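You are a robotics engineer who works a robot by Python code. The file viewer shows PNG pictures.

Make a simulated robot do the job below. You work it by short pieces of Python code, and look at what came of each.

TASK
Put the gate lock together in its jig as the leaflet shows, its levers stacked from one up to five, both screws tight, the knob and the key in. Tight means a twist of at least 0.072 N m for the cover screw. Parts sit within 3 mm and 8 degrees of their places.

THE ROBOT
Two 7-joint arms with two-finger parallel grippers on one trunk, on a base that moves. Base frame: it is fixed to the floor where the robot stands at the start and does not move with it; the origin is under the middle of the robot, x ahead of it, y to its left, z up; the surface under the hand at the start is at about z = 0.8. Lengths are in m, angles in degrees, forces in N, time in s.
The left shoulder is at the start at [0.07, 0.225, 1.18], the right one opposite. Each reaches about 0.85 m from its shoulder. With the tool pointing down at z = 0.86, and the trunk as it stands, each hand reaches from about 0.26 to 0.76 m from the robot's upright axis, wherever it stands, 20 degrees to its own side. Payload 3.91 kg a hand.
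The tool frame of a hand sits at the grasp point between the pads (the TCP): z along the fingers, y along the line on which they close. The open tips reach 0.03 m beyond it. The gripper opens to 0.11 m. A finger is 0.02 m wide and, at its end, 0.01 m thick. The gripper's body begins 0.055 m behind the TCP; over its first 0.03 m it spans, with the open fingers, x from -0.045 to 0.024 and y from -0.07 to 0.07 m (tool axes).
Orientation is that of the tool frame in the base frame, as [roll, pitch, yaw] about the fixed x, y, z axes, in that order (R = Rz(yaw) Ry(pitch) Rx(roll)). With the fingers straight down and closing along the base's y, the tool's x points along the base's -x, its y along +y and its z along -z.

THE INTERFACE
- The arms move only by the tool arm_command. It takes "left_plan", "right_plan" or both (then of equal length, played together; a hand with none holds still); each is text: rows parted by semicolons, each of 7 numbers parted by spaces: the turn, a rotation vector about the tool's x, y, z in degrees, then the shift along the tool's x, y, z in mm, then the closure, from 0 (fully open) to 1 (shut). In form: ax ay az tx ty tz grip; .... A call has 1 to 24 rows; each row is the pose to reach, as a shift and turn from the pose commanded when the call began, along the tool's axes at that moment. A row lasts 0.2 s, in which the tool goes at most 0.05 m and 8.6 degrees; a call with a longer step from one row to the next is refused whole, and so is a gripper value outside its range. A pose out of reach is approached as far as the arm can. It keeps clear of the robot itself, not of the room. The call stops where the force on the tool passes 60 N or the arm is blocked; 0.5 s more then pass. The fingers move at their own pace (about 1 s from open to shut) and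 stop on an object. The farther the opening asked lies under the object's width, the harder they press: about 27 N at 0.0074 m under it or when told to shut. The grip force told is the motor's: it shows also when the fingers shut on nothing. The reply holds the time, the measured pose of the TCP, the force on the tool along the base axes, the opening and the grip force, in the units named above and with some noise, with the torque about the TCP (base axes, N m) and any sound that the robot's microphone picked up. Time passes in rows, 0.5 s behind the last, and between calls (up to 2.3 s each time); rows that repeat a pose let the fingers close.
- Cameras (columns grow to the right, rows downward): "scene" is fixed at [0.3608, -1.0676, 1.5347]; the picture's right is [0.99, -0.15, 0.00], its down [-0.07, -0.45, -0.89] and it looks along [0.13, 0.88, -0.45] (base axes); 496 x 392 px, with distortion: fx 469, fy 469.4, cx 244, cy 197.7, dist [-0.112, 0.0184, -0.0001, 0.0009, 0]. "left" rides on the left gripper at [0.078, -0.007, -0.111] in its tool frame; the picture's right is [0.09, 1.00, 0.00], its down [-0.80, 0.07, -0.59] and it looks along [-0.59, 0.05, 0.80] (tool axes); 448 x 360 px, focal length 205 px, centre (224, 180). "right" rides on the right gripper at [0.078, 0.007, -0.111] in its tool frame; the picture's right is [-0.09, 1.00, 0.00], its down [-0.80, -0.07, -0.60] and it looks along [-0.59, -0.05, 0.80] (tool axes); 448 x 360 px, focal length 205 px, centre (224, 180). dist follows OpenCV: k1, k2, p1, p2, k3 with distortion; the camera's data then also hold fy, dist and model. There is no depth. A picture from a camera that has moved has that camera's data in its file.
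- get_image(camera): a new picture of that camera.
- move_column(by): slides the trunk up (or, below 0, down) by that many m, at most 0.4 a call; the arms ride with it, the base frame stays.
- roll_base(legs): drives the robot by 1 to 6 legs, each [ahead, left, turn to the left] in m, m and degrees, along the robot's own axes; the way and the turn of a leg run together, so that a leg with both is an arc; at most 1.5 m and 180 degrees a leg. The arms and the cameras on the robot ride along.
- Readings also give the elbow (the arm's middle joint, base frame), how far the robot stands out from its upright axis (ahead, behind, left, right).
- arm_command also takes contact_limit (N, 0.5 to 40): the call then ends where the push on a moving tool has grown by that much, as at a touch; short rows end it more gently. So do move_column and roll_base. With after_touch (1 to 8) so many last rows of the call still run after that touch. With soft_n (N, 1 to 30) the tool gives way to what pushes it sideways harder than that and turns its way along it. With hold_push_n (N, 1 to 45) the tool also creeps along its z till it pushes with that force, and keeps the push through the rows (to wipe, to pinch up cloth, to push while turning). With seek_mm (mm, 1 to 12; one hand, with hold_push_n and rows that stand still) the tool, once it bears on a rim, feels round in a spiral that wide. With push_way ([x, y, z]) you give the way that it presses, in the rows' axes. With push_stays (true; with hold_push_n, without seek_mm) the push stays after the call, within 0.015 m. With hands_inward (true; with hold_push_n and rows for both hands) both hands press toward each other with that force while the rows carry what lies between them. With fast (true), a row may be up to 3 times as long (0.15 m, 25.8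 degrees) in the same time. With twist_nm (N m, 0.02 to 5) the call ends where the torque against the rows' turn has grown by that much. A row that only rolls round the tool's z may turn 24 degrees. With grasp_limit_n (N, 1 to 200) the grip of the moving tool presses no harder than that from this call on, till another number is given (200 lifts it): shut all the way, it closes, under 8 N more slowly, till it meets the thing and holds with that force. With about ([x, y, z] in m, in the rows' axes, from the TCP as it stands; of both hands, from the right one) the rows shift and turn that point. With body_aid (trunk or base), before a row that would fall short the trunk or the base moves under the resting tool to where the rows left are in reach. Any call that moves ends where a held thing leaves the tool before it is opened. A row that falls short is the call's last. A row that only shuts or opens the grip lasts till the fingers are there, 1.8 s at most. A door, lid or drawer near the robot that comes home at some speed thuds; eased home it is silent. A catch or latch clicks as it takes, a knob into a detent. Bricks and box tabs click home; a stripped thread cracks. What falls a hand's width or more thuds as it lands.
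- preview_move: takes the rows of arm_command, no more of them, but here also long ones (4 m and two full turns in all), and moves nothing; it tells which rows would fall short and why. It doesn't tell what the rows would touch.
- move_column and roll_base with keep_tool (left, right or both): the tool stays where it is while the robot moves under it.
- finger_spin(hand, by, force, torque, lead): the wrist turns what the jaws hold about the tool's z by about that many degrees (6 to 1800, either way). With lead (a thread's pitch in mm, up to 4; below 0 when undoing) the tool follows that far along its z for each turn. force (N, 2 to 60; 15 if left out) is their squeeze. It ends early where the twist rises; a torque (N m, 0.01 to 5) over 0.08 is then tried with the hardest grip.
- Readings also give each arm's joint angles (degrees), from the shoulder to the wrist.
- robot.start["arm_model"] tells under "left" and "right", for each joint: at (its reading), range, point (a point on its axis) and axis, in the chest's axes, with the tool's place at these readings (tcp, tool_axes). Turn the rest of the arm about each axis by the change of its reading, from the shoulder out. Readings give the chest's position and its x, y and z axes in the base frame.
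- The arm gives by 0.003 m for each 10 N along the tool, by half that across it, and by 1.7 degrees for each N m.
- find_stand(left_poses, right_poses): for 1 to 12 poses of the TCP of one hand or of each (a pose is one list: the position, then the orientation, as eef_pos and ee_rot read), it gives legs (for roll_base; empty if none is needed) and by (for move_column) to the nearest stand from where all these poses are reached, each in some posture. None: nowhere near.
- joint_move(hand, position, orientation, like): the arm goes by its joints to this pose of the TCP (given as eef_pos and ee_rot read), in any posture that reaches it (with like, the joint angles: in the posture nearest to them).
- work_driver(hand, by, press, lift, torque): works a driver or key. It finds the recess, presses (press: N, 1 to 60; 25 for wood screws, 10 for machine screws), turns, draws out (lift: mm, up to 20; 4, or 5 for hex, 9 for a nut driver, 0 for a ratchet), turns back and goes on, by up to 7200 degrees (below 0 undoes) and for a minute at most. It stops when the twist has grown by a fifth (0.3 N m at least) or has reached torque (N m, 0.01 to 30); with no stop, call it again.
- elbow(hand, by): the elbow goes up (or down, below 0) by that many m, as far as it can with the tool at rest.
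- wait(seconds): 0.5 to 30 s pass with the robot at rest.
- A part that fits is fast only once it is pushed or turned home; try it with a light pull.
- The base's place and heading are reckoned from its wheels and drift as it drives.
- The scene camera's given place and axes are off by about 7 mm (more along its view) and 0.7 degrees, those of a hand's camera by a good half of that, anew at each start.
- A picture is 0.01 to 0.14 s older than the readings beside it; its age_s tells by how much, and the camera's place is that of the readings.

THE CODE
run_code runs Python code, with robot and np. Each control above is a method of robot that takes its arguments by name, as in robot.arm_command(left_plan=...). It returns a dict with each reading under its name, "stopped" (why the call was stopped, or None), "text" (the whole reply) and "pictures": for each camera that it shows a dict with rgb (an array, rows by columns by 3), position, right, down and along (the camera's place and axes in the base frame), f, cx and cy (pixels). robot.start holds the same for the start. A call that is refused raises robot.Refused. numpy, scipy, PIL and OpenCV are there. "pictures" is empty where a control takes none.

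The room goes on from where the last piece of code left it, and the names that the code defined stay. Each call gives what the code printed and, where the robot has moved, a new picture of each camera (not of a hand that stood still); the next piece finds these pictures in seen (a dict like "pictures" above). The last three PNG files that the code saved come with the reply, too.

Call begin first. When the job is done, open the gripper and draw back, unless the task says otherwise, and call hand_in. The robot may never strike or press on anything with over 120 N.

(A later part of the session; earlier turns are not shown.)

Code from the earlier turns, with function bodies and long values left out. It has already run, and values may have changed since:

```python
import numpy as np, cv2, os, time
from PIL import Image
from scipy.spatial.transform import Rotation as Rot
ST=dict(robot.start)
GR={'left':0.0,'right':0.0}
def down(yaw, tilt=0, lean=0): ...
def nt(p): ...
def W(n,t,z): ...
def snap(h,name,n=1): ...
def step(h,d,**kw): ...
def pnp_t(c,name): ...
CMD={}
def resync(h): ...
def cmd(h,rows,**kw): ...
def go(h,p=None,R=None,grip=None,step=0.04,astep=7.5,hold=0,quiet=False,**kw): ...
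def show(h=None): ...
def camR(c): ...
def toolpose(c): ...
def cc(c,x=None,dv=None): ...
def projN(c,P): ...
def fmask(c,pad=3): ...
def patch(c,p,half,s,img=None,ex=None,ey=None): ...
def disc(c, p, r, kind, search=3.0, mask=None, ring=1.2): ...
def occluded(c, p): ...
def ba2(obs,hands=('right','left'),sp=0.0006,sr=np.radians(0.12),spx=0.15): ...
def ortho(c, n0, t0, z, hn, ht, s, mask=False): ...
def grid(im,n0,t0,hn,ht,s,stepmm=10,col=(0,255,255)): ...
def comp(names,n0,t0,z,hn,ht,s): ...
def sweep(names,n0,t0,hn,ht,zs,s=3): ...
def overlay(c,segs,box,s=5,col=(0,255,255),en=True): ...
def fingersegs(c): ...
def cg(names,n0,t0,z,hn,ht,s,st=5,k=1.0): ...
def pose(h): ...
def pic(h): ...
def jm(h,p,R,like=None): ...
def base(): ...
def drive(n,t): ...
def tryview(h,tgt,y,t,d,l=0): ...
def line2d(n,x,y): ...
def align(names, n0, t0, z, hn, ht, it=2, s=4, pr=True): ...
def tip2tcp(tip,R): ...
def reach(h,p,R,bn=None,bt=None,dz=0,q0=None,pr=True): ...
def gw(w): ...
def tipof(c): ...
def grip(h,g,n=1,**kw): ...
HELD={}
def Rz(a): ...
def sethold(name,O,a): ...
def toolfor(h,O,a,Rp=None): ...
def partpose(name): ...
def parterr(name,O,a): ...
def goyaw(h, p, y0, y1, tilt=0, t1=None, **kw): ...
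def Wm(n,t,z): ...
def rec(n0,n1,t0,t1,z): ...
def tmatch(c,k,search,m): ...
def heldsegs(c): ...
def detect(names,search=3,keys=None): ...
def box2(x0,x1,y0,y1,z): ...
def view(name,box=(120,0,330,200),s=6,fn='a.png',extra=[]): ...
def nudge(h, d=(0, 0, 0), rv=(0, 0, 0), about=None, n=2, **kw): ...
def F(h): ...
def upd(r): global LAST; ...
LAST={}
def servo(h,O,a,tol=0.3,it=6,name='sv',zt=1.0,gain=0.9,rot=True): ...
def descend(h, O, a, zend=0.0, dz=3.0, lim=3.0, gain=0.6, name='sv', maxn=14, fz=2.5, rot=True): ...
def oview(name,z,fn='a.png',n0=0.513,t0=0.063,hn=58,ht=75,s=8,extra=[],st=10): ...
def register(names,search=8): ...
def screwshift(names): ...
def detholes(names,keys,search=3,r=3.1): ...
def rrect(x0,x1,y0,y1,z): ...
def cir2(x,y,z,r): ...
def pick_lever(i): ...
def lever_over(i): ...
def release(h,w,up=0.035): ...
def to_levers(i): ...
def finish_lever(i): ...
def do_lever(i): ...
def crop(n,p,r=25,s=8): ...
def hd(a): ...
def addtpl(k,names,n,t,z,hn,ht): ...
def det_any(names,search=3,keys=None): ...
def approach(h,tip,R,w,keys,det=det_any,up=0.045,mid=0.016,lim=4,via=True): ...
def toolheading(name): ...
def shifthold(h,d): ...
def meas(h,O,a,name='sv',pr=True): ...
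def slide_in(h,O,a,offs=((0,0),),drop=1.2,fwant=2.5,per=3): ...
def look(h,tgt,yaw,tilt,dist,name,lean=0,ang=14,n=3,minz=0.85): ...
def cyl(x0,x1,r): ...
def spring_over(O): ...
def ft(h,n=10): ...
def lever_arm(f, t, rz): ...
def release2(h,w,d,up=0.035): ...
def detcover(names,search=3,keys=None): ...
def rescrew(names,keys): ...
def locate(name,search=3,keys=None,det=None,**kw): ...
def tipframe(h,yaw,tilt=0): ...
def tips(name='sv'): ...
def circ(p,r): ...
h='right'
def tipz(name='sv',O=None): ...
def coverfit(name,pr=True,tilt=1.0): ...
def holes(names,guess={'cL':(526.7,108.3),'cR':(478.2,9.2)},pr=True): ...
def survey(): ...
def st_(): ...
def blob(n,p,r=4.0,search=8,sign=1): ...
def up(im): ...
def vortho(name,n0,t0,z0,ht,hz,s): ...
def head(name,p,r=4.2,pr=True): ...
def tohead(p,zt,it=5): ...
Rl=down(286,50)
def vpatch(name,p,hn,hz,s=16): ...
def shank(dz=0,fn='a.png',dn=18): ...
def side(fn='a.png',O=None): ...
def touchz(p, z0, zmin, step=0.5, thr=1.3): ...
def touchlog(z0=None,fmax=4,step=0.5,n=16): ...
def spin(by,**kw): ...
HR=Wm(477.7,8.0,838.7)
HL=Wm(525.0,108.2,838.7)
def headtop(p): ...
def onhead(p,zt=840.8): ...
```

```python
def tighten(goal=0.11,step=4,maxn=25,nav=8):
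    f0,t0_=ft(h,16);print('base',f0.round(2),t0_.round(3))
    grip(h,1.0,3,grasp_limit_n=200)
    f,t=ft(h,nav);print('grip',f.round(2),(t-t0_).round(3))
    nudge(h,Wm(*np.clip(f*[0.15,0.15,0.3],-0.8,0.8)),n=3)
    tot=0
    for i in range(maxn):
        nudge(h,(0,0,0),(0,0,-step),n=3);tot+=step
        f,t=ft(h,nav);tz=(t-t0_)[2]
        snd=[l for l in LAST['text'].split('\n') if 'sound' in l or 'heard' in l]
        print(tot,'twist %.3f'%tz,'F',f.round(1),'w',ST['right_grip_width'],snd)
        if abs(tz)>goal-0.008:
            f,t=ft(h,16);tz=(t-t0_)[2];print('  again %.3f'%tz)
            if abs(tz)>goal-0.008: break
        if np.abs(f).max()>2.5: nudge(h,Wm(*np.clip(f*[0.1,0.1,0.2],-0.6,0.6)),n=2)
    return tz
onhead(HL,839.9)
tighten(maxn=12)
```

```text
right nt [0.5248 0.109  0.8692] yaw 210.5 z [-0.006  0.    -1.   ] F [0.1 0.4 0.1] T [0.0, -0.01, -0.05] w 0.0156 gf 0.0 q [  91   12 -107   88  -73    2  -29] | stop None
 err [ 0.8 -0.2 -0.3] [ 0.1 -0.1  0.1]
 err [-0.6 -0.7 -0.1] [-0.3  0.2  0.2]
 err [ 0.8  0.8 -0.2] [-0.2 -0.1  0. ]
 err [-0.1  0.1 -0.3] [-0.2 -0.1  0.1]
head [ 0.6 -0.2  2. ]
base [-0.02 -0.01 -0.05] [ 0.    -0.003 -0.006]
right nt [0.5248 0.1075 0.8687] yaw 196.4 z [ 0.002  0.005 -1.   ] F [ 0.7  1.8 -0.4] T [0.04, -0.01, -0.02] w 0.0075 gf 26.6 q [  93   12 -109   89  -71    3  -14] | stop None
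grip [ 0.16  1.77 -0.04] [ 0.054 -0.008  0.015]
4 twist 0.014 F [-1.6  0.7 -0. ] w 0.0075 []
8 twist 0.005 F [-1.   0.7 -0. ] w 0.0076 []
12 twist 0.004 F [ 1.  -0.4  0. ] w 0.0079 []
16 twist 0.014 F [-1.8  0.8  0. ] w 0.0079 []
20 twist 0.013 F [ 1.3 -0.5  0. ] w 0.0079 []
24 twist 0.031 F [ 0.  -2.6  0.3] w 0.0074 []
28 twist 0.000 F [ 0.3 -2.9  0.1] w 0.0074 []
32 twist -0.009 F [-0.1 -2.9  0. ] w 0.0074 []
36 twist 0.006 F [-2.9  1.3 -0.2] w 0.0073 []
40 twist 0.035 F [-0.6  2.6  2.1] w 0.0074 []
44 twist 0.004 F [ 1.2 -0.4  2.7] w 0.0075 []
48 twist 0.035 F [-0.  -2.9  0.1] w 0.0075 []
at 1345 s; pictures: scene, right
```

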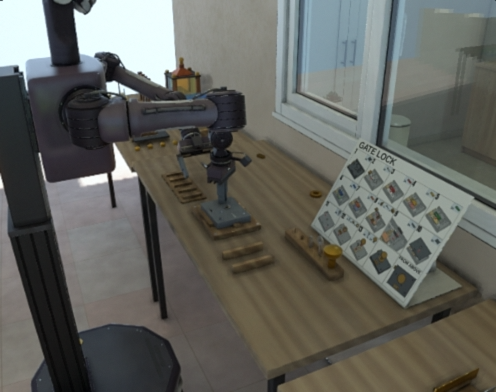

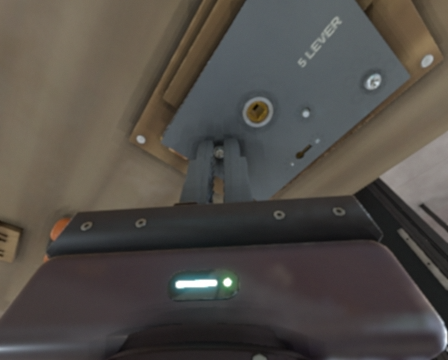

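```python
def turn(deg,per=6,tw=None,hold=0):
    n=int(round(abs(deg)/per));rows=[[0,0,deg*(i+1)/n,0,0,0,GR[h]] for i in range(n)]+[[0,0,deg,0,0,0,GR[h]]]*hold
    kw={} if tw is None else {'twist_nm':tw}
    y0=pose(h)[1];r=cmd(h,rows,**kw);d=(y0.inv()*pose(h)[1]).as_rotvec(degrees=True)[2]
    print('turned %.1f'%d,'Tz',r['right_torque'][2],'F',F(h),'w',ST['right_grip_width'],'z',round(pose(h)[0][2]*1000-30,1),r['stopped'] or '',[l for l in r['text'].split('\n') if 'sound' in l or 'heard' in l]);return r
snap(h,'t0',4)
for i in range(4):
    r=turn(18,6,0.09)
    if r['stopped']: break
print([upd(robot.wait(seconds=0.5))['right_torque'][2] for i in range(8)])
snap(h,'t1',4)
Image.fromarray(np.hstack([overlay(n,[],(205,138,235,168),18) for n in['t0','t1']])).save('a.png')
```

```text
turned 18.2 Tz 0.05 F [ 2.3 -0.7 -0.1] w 0.0076 z 839.6  []
turned 17.9 Tz 0.02 F [-1.   0.8 -2.2] w 0.0075 z 839.7  []
turned 17.8 Tz 0.08 F [-1.8  0.1 -2.7] w 0.0076 z 839.8  []
turned 18.4 Tz 0.01 F [ 0.9 -1.  -0.2] w 0.0076 z 839.7  []
[-0.02, -0.07, -0.01, -0.01, -0.01, -0.01, -0.01, 0.03]
at 1354 s; pictures: scene, right, a.png
```

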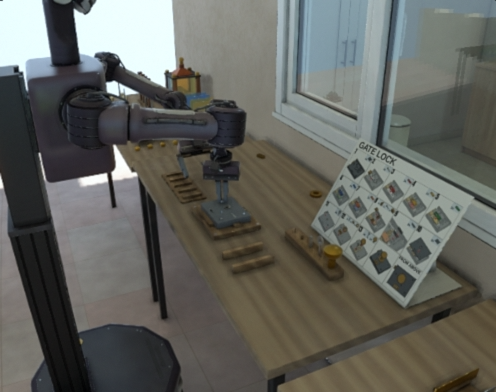

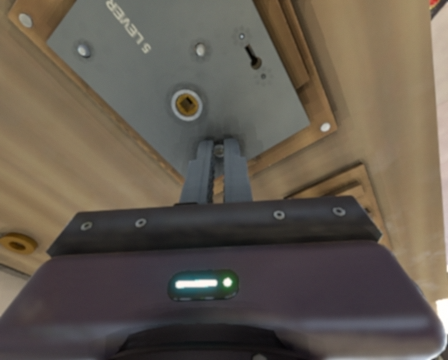

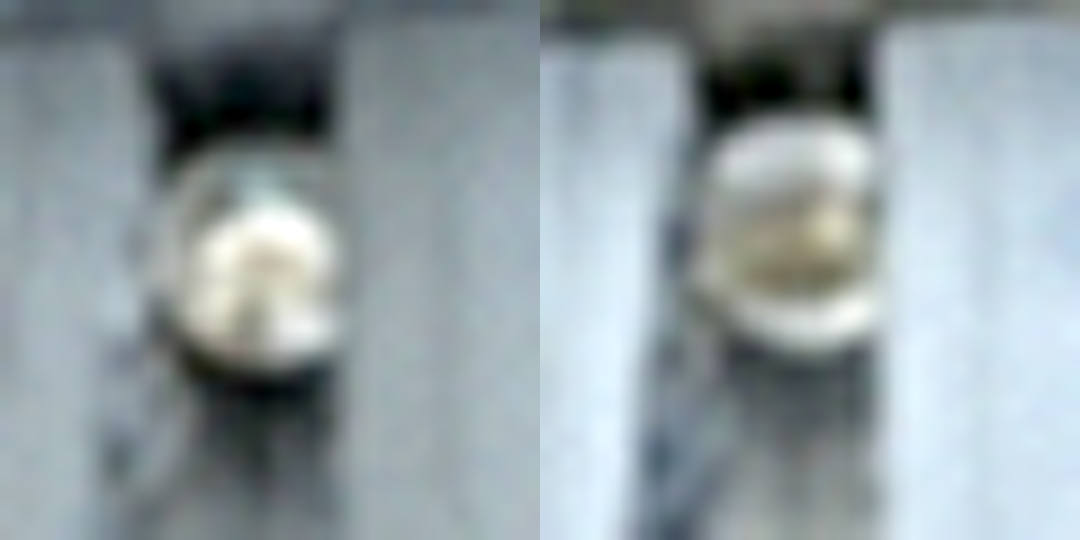

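```python
grip(h,gw(0.016),2)
nudge(h,Wm(0,0,8),n=2,step=0.006)
goyaw(h,tip2tcp(HL+[0,0,0.011],down(196)),76,196,0)
grip(h,gw(0.001),3)
def touchat(p,z0):
    go(h,tip2tcp([p[0],p[1],z0/1000+0.004],down(196)),down(196),quiet=True,hold=1)
    go(h,tip2tcp([p[0],p[1],z0/1000],down(196)),down(196),quiet=True,hold=2,contact_limit=3)
    touchlog(fmax=3.5);nudge(h,Wm(0,0,6),n=2)
touchat(HL,843.5)
```

```text
right nt [0.5256 0.1091 0.8692] yaw 76.3 z [ 0.006  0.007 -1.   ] F [-0.6 -0.4  0.7] T [-0.02, 0.01, -0.02] w 0.0157 gf 0.0 q [ 83  14 -98  87 -80  -6 102] | stop None
right nt [0.5248 0.1075 0.881 ] yaw 195.9 z [-0.002 -0.002 -1.   ] F [-0.3  0.7  0.3] T [-0.01, 0.01, 0.0] w 0.0001 gf 20.7 q [ 105    7 -124   92  -57   13   -5] | stop None
[(844.4, 843.6, 843.5, -0.2), (843.3, 843.0, 843.0, -0.1), (843.4, 843.0, 842.5, 0.2), (842.7, 842.2, 842.0, 0.8), (842.8, 842.2, 841.5, 0.9), (842.8, 842.2, 841.0, 2.6), (842.7, 842.2, 840.5, 2.6), (842.8, 842.2, 840.0, 5.4)]
at 1370 s; pictures: scene, right
```

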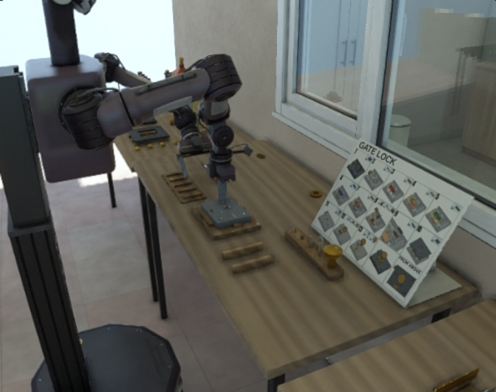

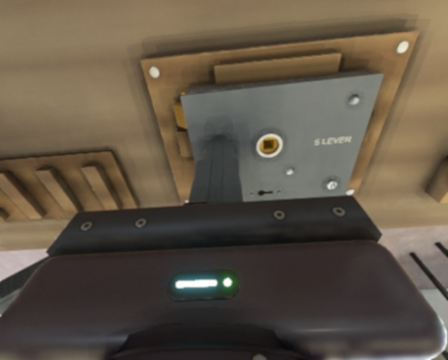

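```python
onhead(HL,839.9)
r=spin(400,force=40,torque=0.11,lead=0.1)
nudge(h,Wm(0,0,8),n=2,step=0.006);grip(h,gw(0.001),3)
touchat(HL,843.5)
```

```text
right nt [0.5257 0.1069 0.8751] yaw 195.9 z [-0.002 -0.005 -1.   ] F [-0.2  0.4  0.3] T [0.0, 0.0, -0.02] w 0.0161 gf 0.0 q [ 105    6 -125   92  -56   14   -4] | stop None
 err [ 0.7  0.2 -6.5] [-0.2  0.   0.1]
 err [ 0.6 -0.5 -1.1] [-0.2 -0.2  0.2]
 err [ 0.2 -0.3  0.1] [ 0.1  0.4 -0.1]
head [ 1.3 -0.1  2.4]
['clock: 1403.1', 'right_eef_pos: [0.474, 0.2516, 0.8708]', 'right_ee_rot: [179.7, -0.3, -23.9]', 'right_wrist_force: [-0.1, 0.1, 0.2]', 'right_mean force: [0.29, 0.0, -0.05]', 'right_torque: [0.03, 0.02, 0.03]', 'right_grip_width: 0.0144', 'right_grip_force: 0.0', 'right_joint angles: [83.6, 13.3, -98.3, 85.9, -80.0, -5.8, 22.3]', 'fingers rolled: 400.0', 'strokes: 4'] None
locate sFL:0.1 sNR:0.0 dv [ 0.   0.2 -0.1] [-0.    0.   -0.05]
[524.9 109.5 840. ]
right nt [0.5258 0.1086 0.8776] yaw 156.1 z [-0.    -0.009 -1.   ] F [-0.2  0.2  0.2] T [0.01, 0.01, -0.02] w 0.0 gf 21.3 q [  87   13 -101   87  -78   -3   24] | stop None
[(843.2, 842.3, 843.5, -0.3), (842.8, 843.6, 843.0, 1.0), (842.8, 843.6, 842.5, 1.2), (842.7, 843.6, 842.0, 2.7), (842.7, 843.6, 841.5, 5.1)]
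at 1412 s; pictures: scene
```

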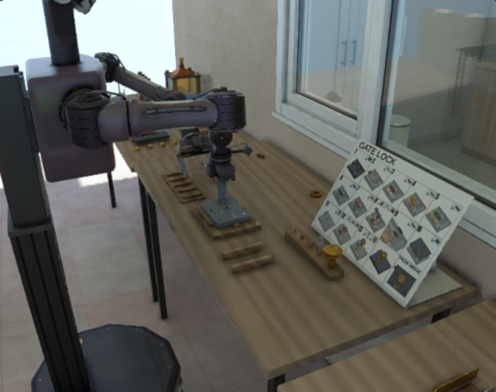

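```python
go(h,CMD[h][0]+[0,0,0.03],None,quiet=True)
go(h,W(0.52,0.03,0.93),down(196),grip=gw(0.045),quiet=True)
go('left',Wm(530,330,940),down(286),quiet=True)
DN=[]
for nm,tg,yaw,tilt,d in [('d1',Wm(600,390,815),286,0,0.22),('d2',Wm(600,390,815),240,0,0.21),('d3',Wm(600,390,815),196,0,0.21),('d4',Wm(600,390,815),196,-20,0.22)]:
    look('left',tg,yaw,tilt,d,nm,minz=0.85);DN.append(nm)
show('left')
Image.fromarray(np.vstack([np.array(grid(ortho(n,0.6,0.39,0.815,30,110,6),0.6,0.39,30,110,6,10)) for n in DN])).save('a.png')
```

```text
left nt [0.5431 0.3835 0.904 ] yaw 196.4 z [ 0.342  0.002 -0.94 ] F [-1.2  0.  -0.1] T [-0.02, 0.03, -0.03] w 0.1101 gf 0.0 q [ 109   61 -126  117  -56  -17  -38] | stop None
at 1422 s; pictures: scene, right, left, a.png
```

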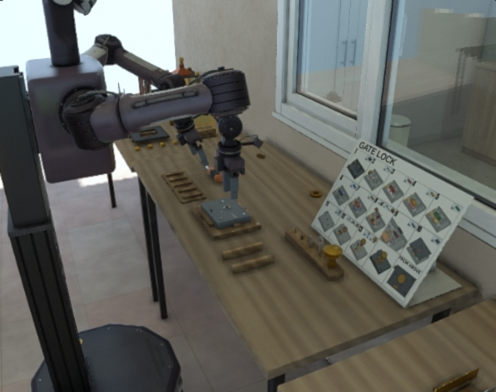

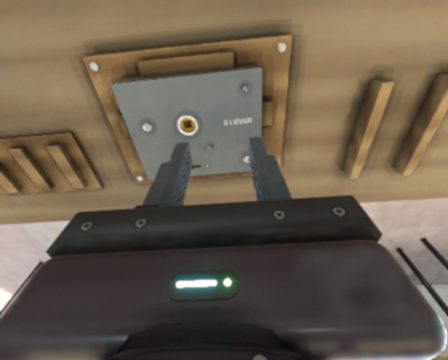

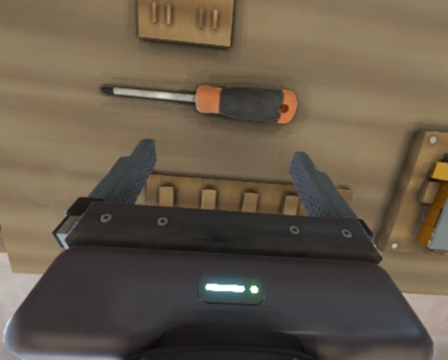

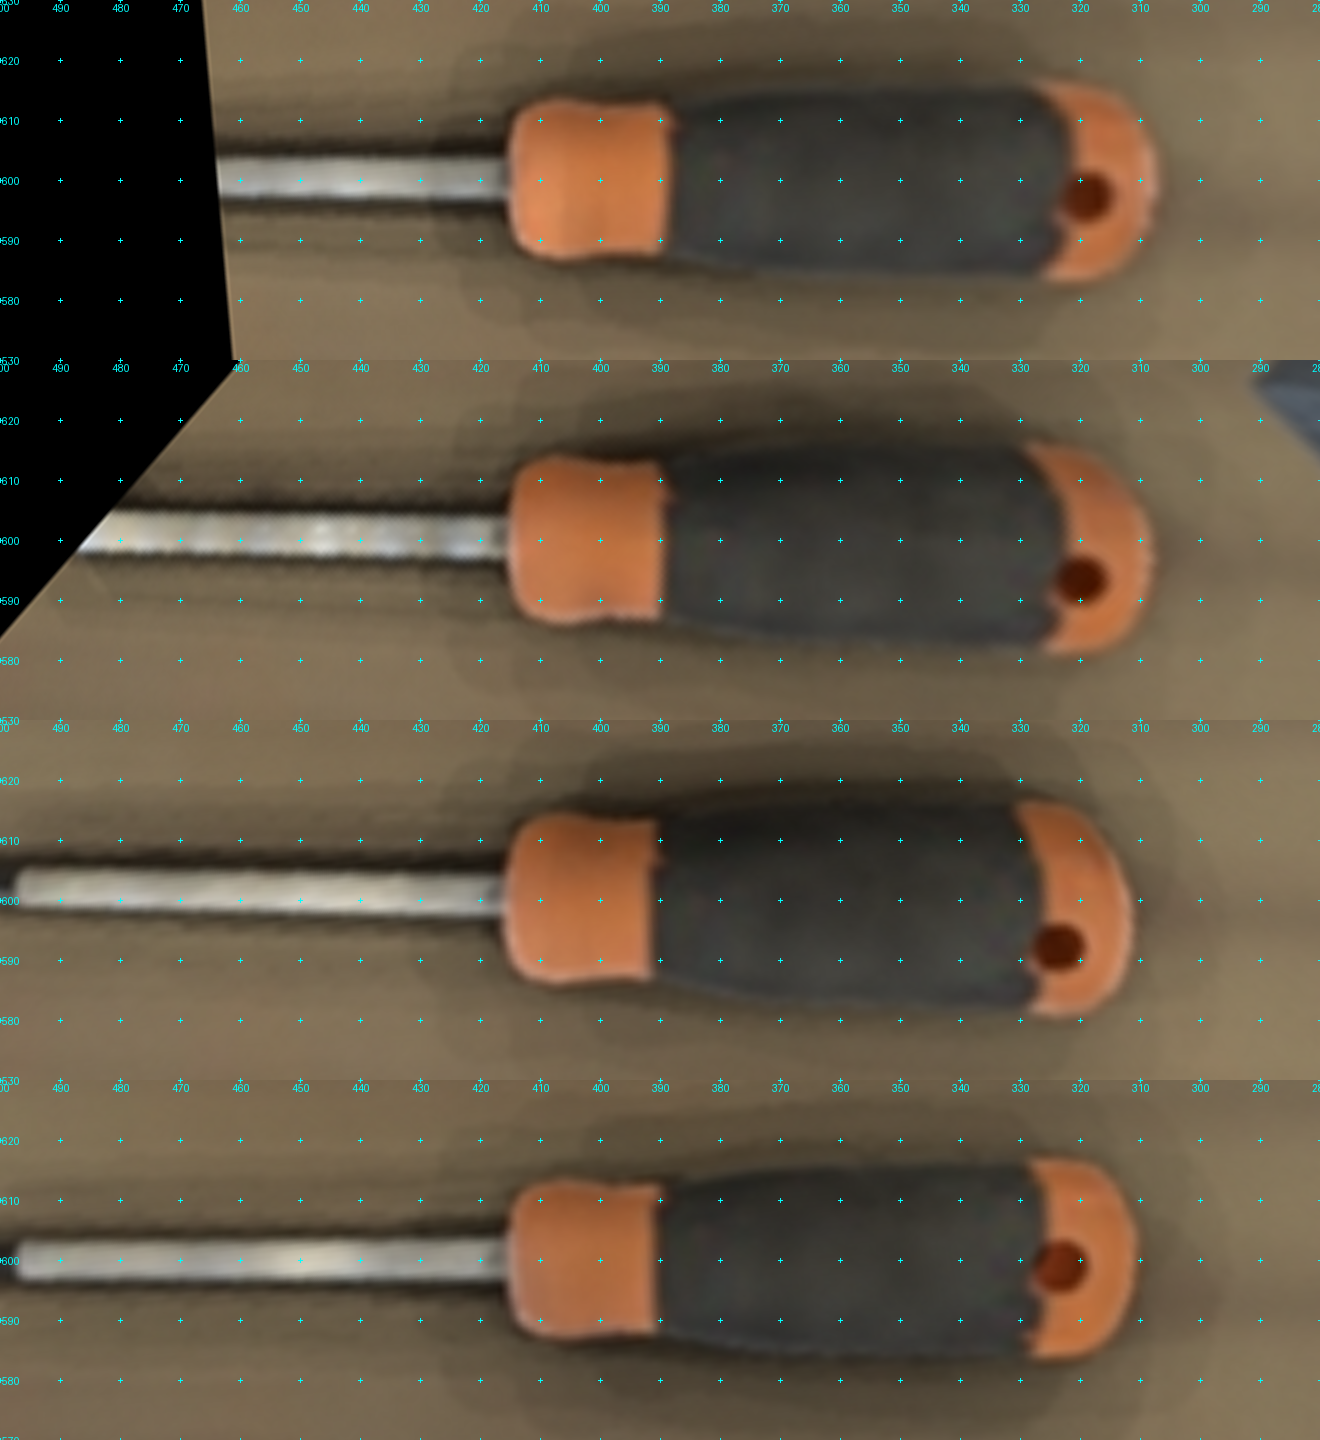

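```python
def bright_axis(name,ts,z=0.815):
    im=ortho(name,0.6,0.46,z,12,60,4).astype(np.float32)[...,2];out=[]
    for t_ in ts:
        col=im[:,int((520-t_)*4)-8:int((520-t_)*4)+8].mean(1);w=np.clip(col-0.5*(col.max()+np.median(col)),0,None)>0
        out.append(612-np.nonzero(w)[0].mean()/4)
    return out
for n in DN[2:]: print(n,(nt(cc(n)['position'])*1000).round(0),np.round(bright_axis(n,[425,455,490]),2))
im=np.vstack([np.array(grid(ortho(n,0.6,0.49,0.815,12,30,16),0.6,0.49,12,30,16,5)) for n in DN[2:]]);Image.fromarray(im).save('a.png')
for dz in(0,0.08,0.14):
    print(dz);reach('left',Wm(590,240,965),down(286,90),dz=dz,q0=[79,57,-86,111,-30,17]);reach('left',Wm(600,401,833),down(286),dz=dz)
    reach('right',Wm(590,223,1013),down(196),dz=dz);reach('right',Wm(590,223,1080),down(196),dz=dz);reach('right',Wm(525,108,1000),down(196),dz=dz);reach('right',Wm(478,8,1000),down(196),dz=dz)
```

```text
d3 [ 656.  393. 1020.] [600.5  600.88 601.38]
d4 [ 582.  390. 1039.] [600.   600.   599.75]
0
   left err 0 margin 54 [ 50.  53. -71.  81. -24.  61.  45.]
   left err 0 margin 15 [  87.   44. -109.   79.  -69.    2.   36.]
   right err 0 margin 6 [ 114.  -17. -121.   58.  -69.   40.  -15.]
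   right err 0 margin 4 [ 125.  -19. -125.   58.  -67.   52.  -14.]
   right err 0 margin 18 [ 119.   10. -116.   97.  -66.   25.   -5.]
   right err 0 margin 15 [ 122.   31. -118.  117.  -69.   19.   -7.]
0.08
   left err 0 margin 48 [ 48.  45. -76.  67. -25.  67.  35.]
   left err 0 margin 19 [  72.   40. -100.   67.  -65.   -5.   28.]
   right err 0 margin 6 [ 101.  -17. -118.   53.  -71.   27.  -18.]
   right err 0 margin 6 [ 112.  -17. -120.   57.  -69.   38.  -15.]
   right err 0 margin 18 [ 105.   10. -116.   94.  -66.   14.   -7.]
   right err 0 margin 16 [ 107.   31. -117.  114.  -68.    6.  -10.]
0.14
   left err 0 margin 42 [ 48.  37. -81.  53. -25.  73.  29.]
   left err 0 margin 23 [ 62.  34. -92.  55. -61.  -9.  19.]
   right err 0 margin 5 [  91.  -18. -115.   46.  -72.   18.  -24.]
   right err 0 margin 6 [ 102.  -17. -118.   54.  -71.   28.  -18.]
   right err 0 margin 17 [  95.   10. -114.   88.  -67.    5.  -12.]
   right err 0 margin 16 [  95.   31. -114.  109.  -68.   -3.  -14.]
at 1422 s; pictures: a.png
```

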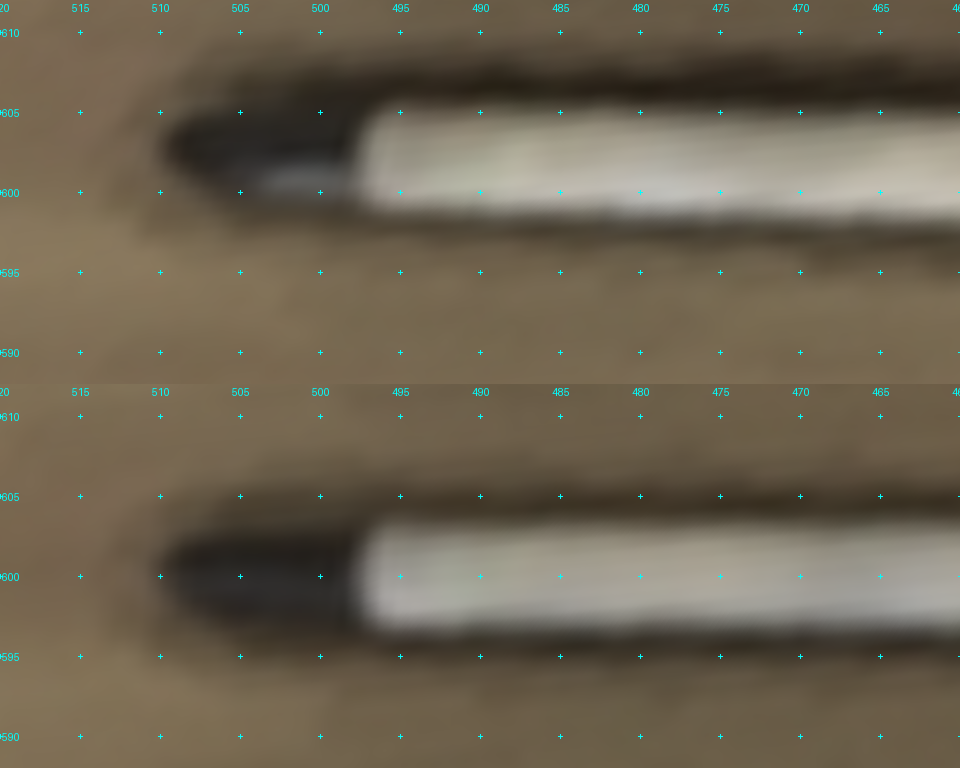

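```python
L='left'
go(L,Wm(590,400,910),down(196),quiet=True)
goyaw(L,Wm(600,401,900),196,286,0)
go(L,Wm(600.3,401,865),down(286),grip=gw(0.045),hold=2,quiet=True);snap(L,'d5',3)
im=ortho('d5',0.6,0.40,0.815,25,25,8).astype(int);m=(im[...,0]-im[...,2]>95)&(im[...,0]>1.35*im[...,1])
ys,xs=np.nonzero(m);print('collar n',625-(ys.min()+ys.max())/16,'t',425-xs.min()/8,425-xs.max()/8,'tip',(nt(tipof('d5'))*1000).round(1))
Image.fromarray(np.array(grid(im.astype(np.uint8),0.6,0.40,25,25,8,5))).save('a.png')
dn=625-(ys.min()+ys.max())/16-nt(tipof('d5'))[0]*1000
nudge(L,Wm(np.clip(dn,-3,3),0,-30),n=3,step=0.008,contact_limit=5);show(L)
```

```text
collar n 598.6875 t 415.75 387.0 tip [600.1 401.2 833.8]
left nt [0.5991 0.4029 0.834 ] yaw 286.0 z [-0.007 -0.005 -1.   ] F [-0.4 -0.5 -0.1] T [-0.03, 0.01, 0.02] w 0.0454 gf 0.0 q [  92   43 -116   80  -65    6   38] | stop None
at 1429 s; pictures: scene, left, a.png
```

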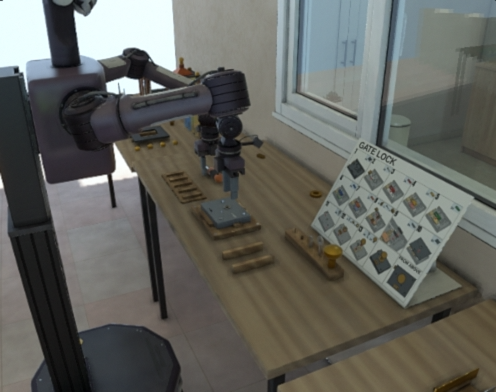

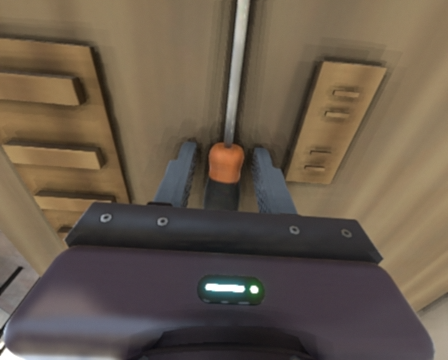

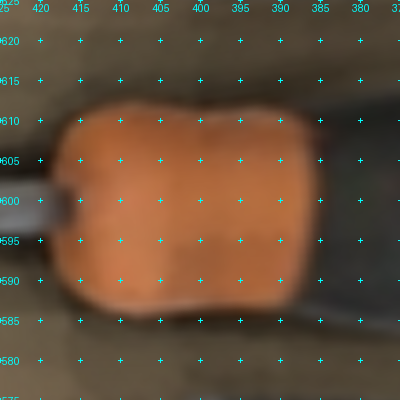

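```python
nudge(L,Wm(0,-2,0),n=3)
grip(L,1.0,3,grasp_limit_n=200)
PICK=(pose(L)[0].copy(),pose(L)[1]);snap(L,'d6',2)
nudge(L,Wm(0,0,20),n=3,step=0.005);show(L);upd(robot.wait(seconds=1.5));print(ft(L,6));snap(L,'d7',2)
Image.fromarray(np.hstack([overlay(n,[],(170,0,290,215),4) for n in['d6','d7']])).save('a.png')
for dz in(0,0.08):
    print(dz);reach('left',Wm(560,187,975),down(286,90),dz=dz,q0=[79,57,-86,111,-30,17])
    reach('right',Wm(560,170,1023),down(196),dz=dz);reach('right',Wm(560,170,1110),down(196),dz=dz)
```

```text
left nt [0.5994 0.4007 0.8345] yaw 285.9 z [-0.005  0.002 -1.   ] F [-0.9 -0.3 -0.5] T [-0.02, 0.02, 0.0] w 0.0265 gf 27.4 q [  92   43 -116   80  -66    5   39] | stop None
left nt [0.5981 0.3992 0.8546] yaw 285.9 z [-0.003  0.002 -1.   ] F [ 0.7  1.  -1.5] T [0.0, 0.02, -0.01] w 0.0265 gf 26.9 q [  94   44 -115   82  -68    6   39] | stop None
(array([-0.0735, -0.0448, -0.7867]), array([-0.0105,  0.0117, -0.0067]))
0
   left err 0 margin 52 [ 48.  54. -70.  92. -19.  52.  49.]
   right err 0 margin 17 [ 120.   -3. -117.   79.  -67.   34.   -8.]
   right err 0 margin 17 [ 132.   -5. -120.   77.  -67.   48.  -10.]
0.08
   left err 0 margin 58 [ 44.  47. -74.  80. -20.  57.  39.]
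   right err 0 margin 16 [ 107.   -3. -116.   77.  -68.   23.  -10.]
   right err 0 margin 17 [ 121.   -3. -118.   79.  -67.   35.   -8.]
at 1437 s; pictures: scene, left, a.png
```

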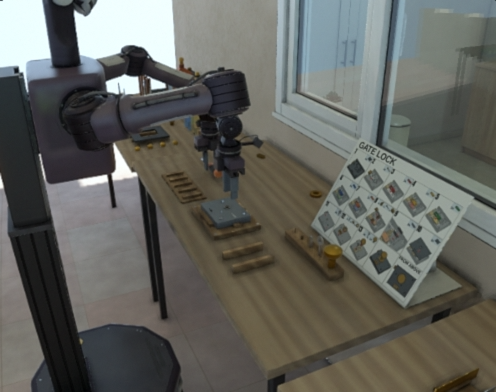

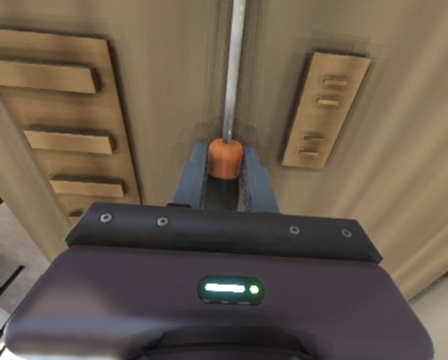

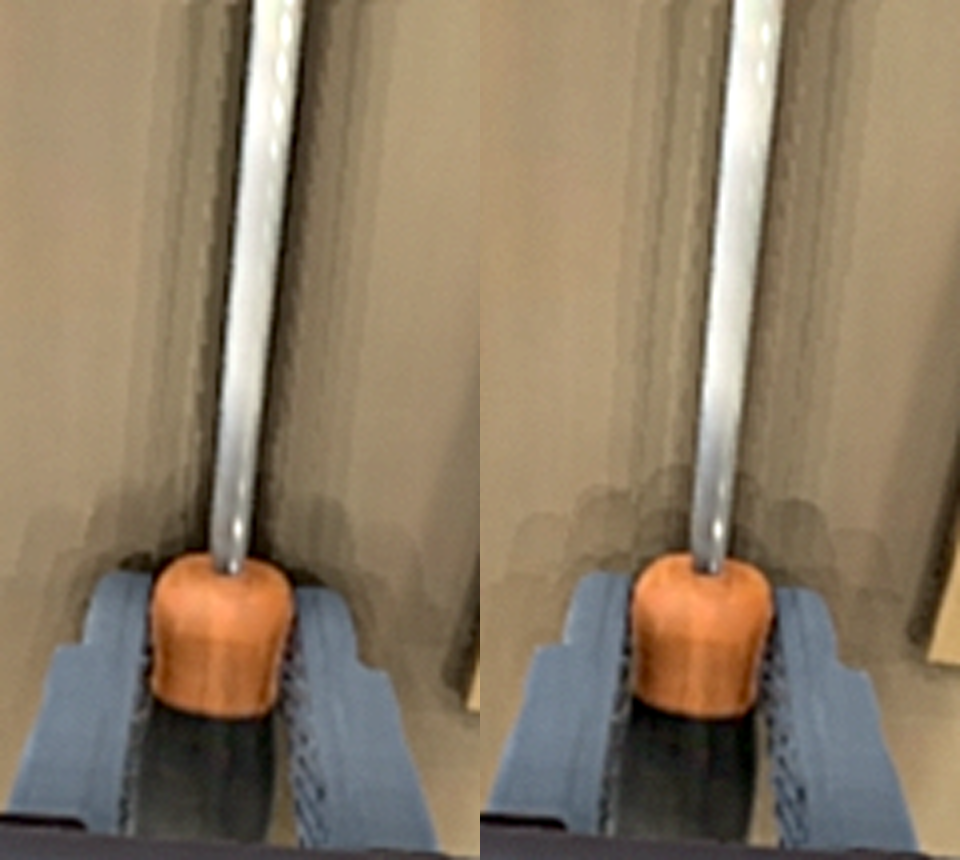

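```python
go(L,Wm(590,380,985),down(286,20),step=0.03,quiet=True)
RL=down(286,87)
go(L,Wm(575,300,985),RL,step=0.02,astep=6,quiet=True)
PL=Wm(560,200,975)
go(L,PL,RL,step=0.02,hold=2)
go(h,Wm(540,30,1110),down(196),grip=gw(0.06),quiet=True)
go(h,Wm(590,178,1125),down(196),hold=2)
snap(h,'h1',3);snap(L,'hl',2)
cl=cc('hl');ax=lambda s:cl['P']+cl['M']@np.array([s,0,0.0195+s*0.05])
Image.fromarray(overlay('h1',[[ax(-0.09),ax(0.112)]],(160,20,290,210),6)).save('a.png')
print((nt(ax(-0.09))*1000).round(1),(nt(ax(0.112))*1000).round(1))
```

```text
left nt [0.56   0.2006 0.9768] yaw 288.6 z [ 0.001 -0.999 -0.052] F [ 0.4 -0.5 -0.5] T [0.01, -0.01, -0.01] w 0.0265 gf 26.2 q [ 52  56 -76  93 -17  52  50] | stop None
right nt [0.5903 0.1792 1.1251] yaw 196.0 z [ 0.005 -0.002 -1.   ] F [-0.6 -1.4  0.4] T [0.0, -0.01, 0.0] w 0.0603 gf 0.1 q [ 129  -10 -122   65  -72   51  -18] | stop None
[ 561.1  179.6 1065.1] [560.7 180.4 862.9]
at 1446 s; pictures: scene, right, left, a.png
```

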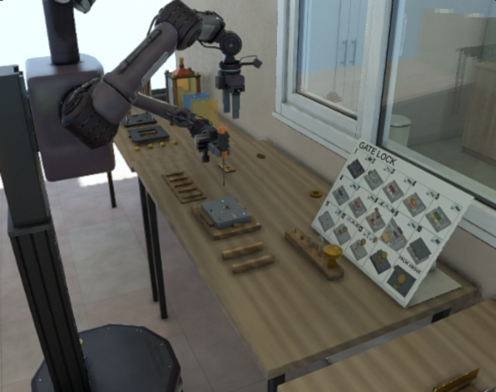

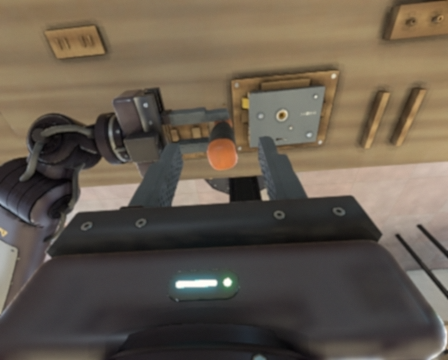

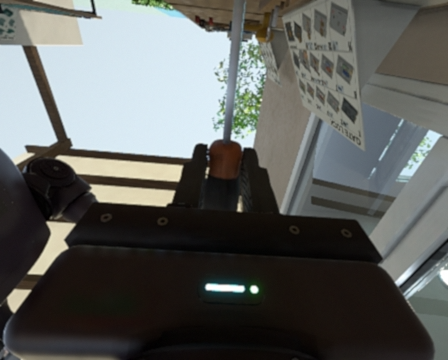

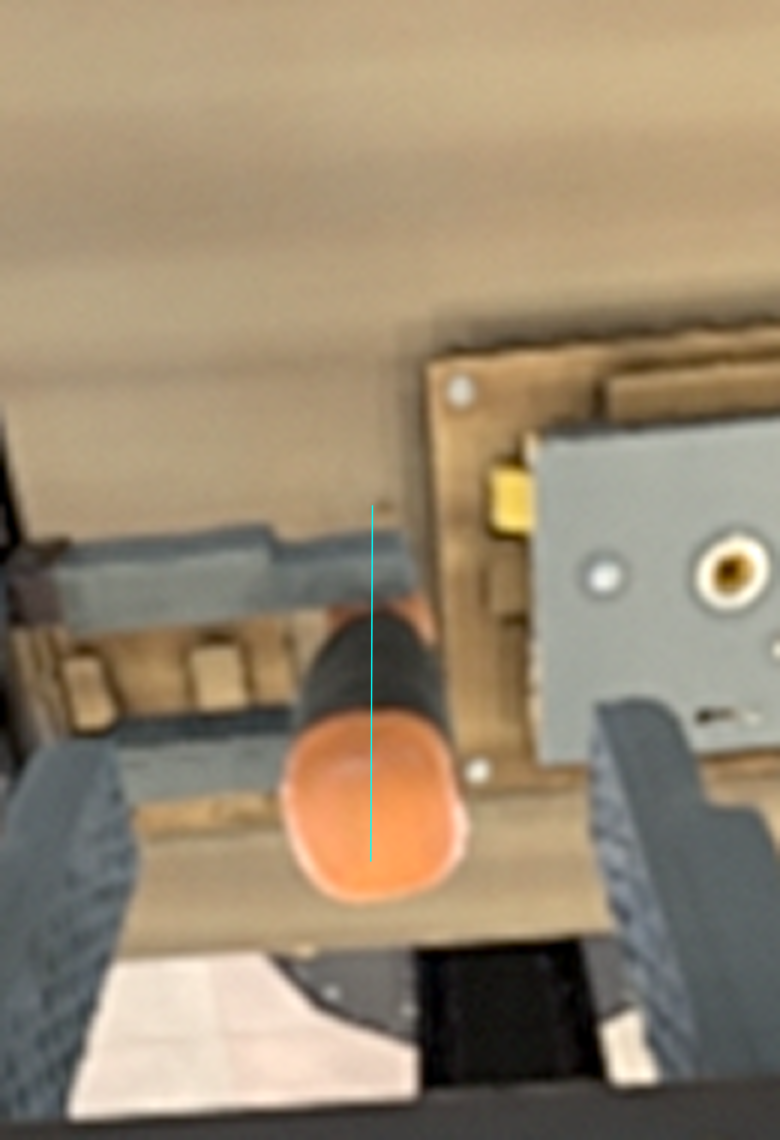

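```python
go(h,Wm(560.5,178.5,1115),down(196),hold=2,quiet=True);snap(h,'h2',2)
go(h,Wm(560.5,178.5,1060),down(196),hold=2,step=0.015,contact_limit=5,quiet=True);snap(h,'h3',2)
go(h,Wm(560.5,178.5,1024),down(196),hold=2,step=0.01,contact_limit=4);snap(h,'h4',2);show(L)
snap(L,'hl',2);cl=cc('hl')
def sq(s,r): return [ax(s)+Wm(a_*r,b_*r,0) for a_,b_ in[(1,1),(1,-1),(-1,-1),(-1,1),(1,1)]]
Image.fromarray(np.hstack([overlay(n,[[ax(-0.09),ax(0.112)],sq(-0.077,16),sq(0.005,13.5)],(165,70,275,215),4) for n in['h2','h3','h4']])).save('a.png')
```

```text
right nt [0.5587 0.1773 1.025 ] yaw 196.1 z [ 0.005 -0.002 -1.   ] F [ 0.2 -0.2 -0.1] T [0.0, -0.01, 0.02] w 0.0603 gf 0.1 q [ 119   -4 -117   79  -66   34   -7] | stop None
left nt [0.5612 0.2019 0.9754] yaw 288.6 z [-0.001 -0.999 -0.054] F [-0.3 -0.4 -0.8] T [0.02, 0.02, -0.02] w 0.0265 gf 26.9 q [ 54  56 -78  93 -15  52  52] | stop None
at 1452 s; pictures: scene, right, a.png
```

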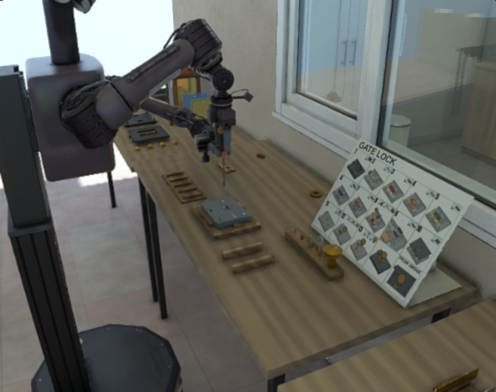

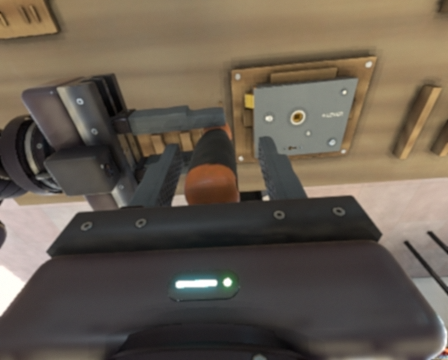

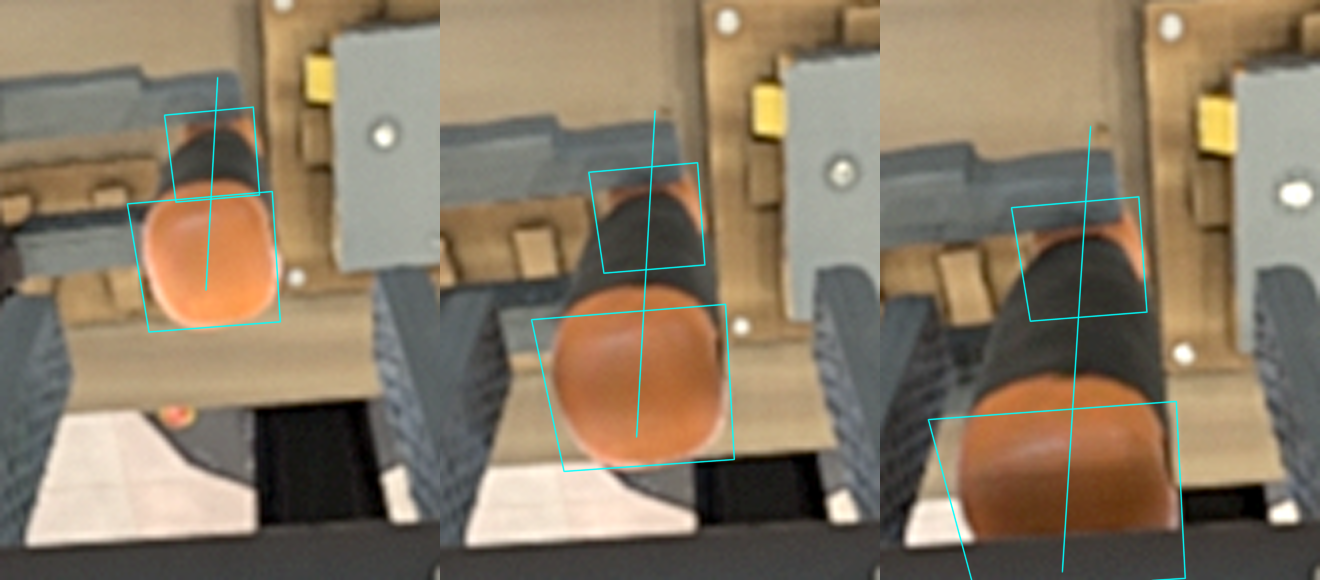

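```python
nudge(h,Wm(3.0,2.4,-1.0),n=4);show(h);grip(h,gw(0.04),2);snap(h,'h4',2)
grip(h,1.0,3,grasp_limit_n=200);show(L)
for i in range(2):
    f=F(h);nudge(h,Wm(*np.clip(f*[0.2,0.2,0.3],-1,1)),n=4);show(h)
snap(h,'h5',2)
Image.fromarray(np.hstack([overlay(n,[],(165,70,275,215),5) for n in['h4','h5']])).save('a.png')
```

```text
right nt [0.5618 0.1805 1.024 ] yaw 196.1 z [ 0.005 -0.002 -1.   ] F [ 0.4 -0.1 -0.1] T [0.01, -0.01, -0.01] w 0.0603 gf 0.0 q [ 119   -5 -118   78  -66   34   -8] | stop None
right nt [0.5629 0.1791 1.0236] yaw 196.1 z [ 0.003 -0.002 -1.   ] F [ 0.4 -0.1 -0.9] T [0.0, 0.0, 0.0] w 0.0405 gf 0.1 q [ 119   -5 -118   77  -66   34   -8] | stop None
right nt [0.5627 0.179  1.0239] yaw 196.2 z [-0.002 -0.    -1.   ] F [-1.5  1.7 -0.6] T [0.0, 0.01, 0.02] w 0.0288 gf 27.3 q [ 119   -5 -118   77  -66   34   -8] | stop None
left nt [0.5614 0.2014 0.9757] yaw 289.4 z [-0.001 -0.999 -0.052] F [ 0.9 -1.3  0.5] T [-0.01, 0.0, 0.0] w 0.0265 gf 26.6 q [ 54  56 -78  93 -15  52  52] | stop None
right nt [0.5621 0.1801 1.0236] yaw 196.1 z [-0.002 -0.002 -1.   ] F [-0.7 -0.5 -0.3] T [0.04, 0.03, 0.01] w 0.0288 gf 26.7 q [ 119   -5 -118   77  -66   34   -8] | stop None
right nt [0.5621 0.1802 1.0237] yaw 196.1 z [-0.002 -0.002 -1.   ] F [ 0.4  0.2 -0.2] T [0.01, -0.01, 0.03] w 0.0288 gf 27.2 q [ 119   -5 -118   77  -66   34   -8] | stop None
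at 1457 s; pictures: scene, right, a.png
```

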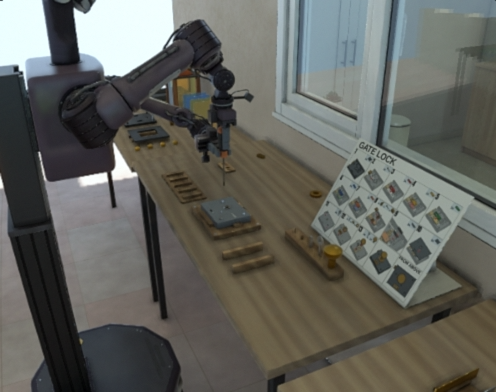

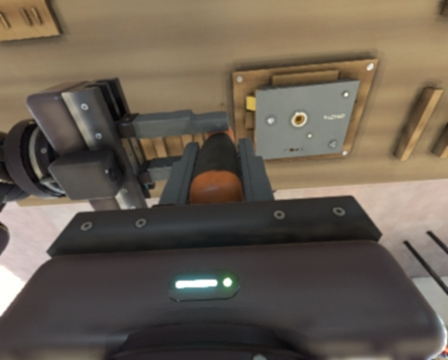

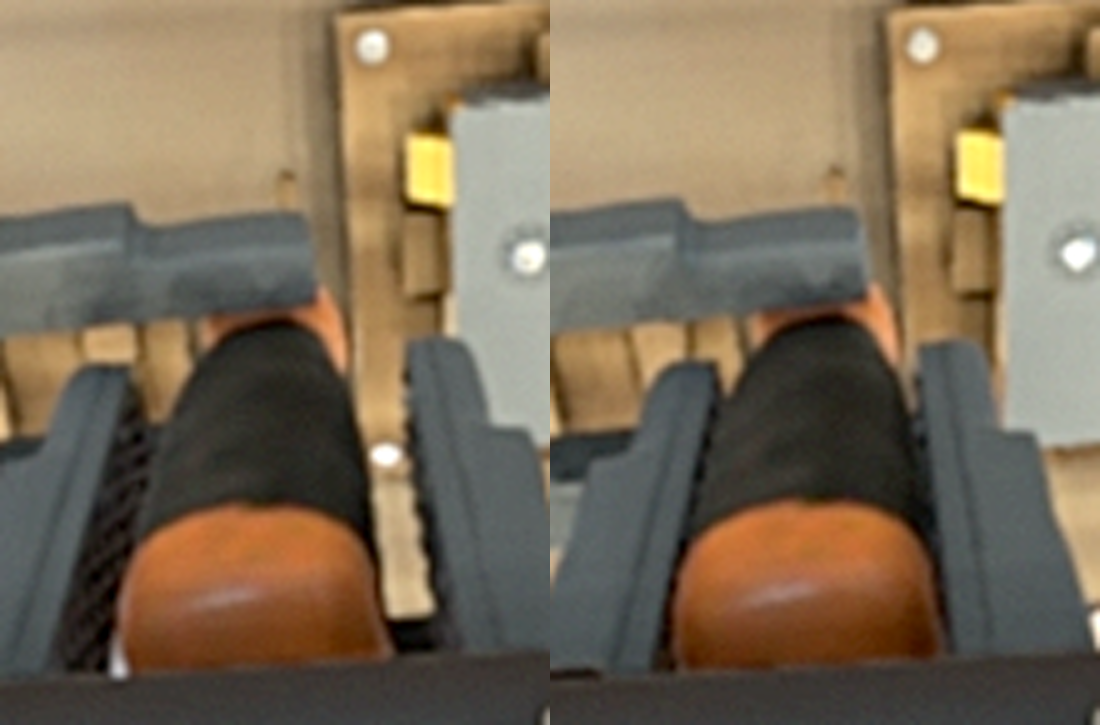

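```python
HO={'L':pose(L),'R':pose(h)};HO['rel']=(HO['R'][1].inv().apply(HO['L'][0]-HO['R'][0]),HO['R'][1].inv()*HO['L'][1])
grip(L,0.0,3);show(h)
go(L,CMD[L][0]+Wm(0,55,0),None,step=0.02,quiet=True)
go(L,Wm(560,255,915),down(286,55),quiet=True)
go(h,Wm(560,175,1035),down(196),quiet=True,hold=1)
go(L,Wm(560,205,900),down(286,55),hold=2,step=0.02,contact_limit=5)
snap(L,'e1',3);snap(h,'r1',2)
cr=cc('r1');c=cc('e1')
Image.fromarray(overlay(c,[[cr['P'],cr['P']+cr['M'][:,2]*0.16]],(170,100,290,215),9)[::-1,::-1]).save('a.png')
```

```text
left nt [0.5618 0.2009 0.9751] yaw 285.7 z [-0.002 -0.999 -0.052] F [-0.4  0.8 -0.2] T [0.0, 0.04, 0.01] w 0.11 gf 0.0 q [ 53  56 -78  92 -15  52  51] | stop None
right nt [0.5621 0.1802 1.0236] yaw 196.1 z [-0.002 -0.002 -1.   ] F [-0.4 -0.3  0.2] T [-0.01, -0.03, 0.05] w 0.0288 gf 27.4 q [ 119   -5 -118   77  -66   34   -8] | stop None
left nt [0.5584 0.2045 0.8987] yaw 286.1 z [ 0.001 -0.821 -0.571] F [-0.2 -0.   0.6] T [-0.03, 0.0, -0.02] w 0.11 gf 0.1 q [ 69  53 -91  94 -36  29  45] | stop None
at 1466 s; pictures: scene, right, left, a.png
```

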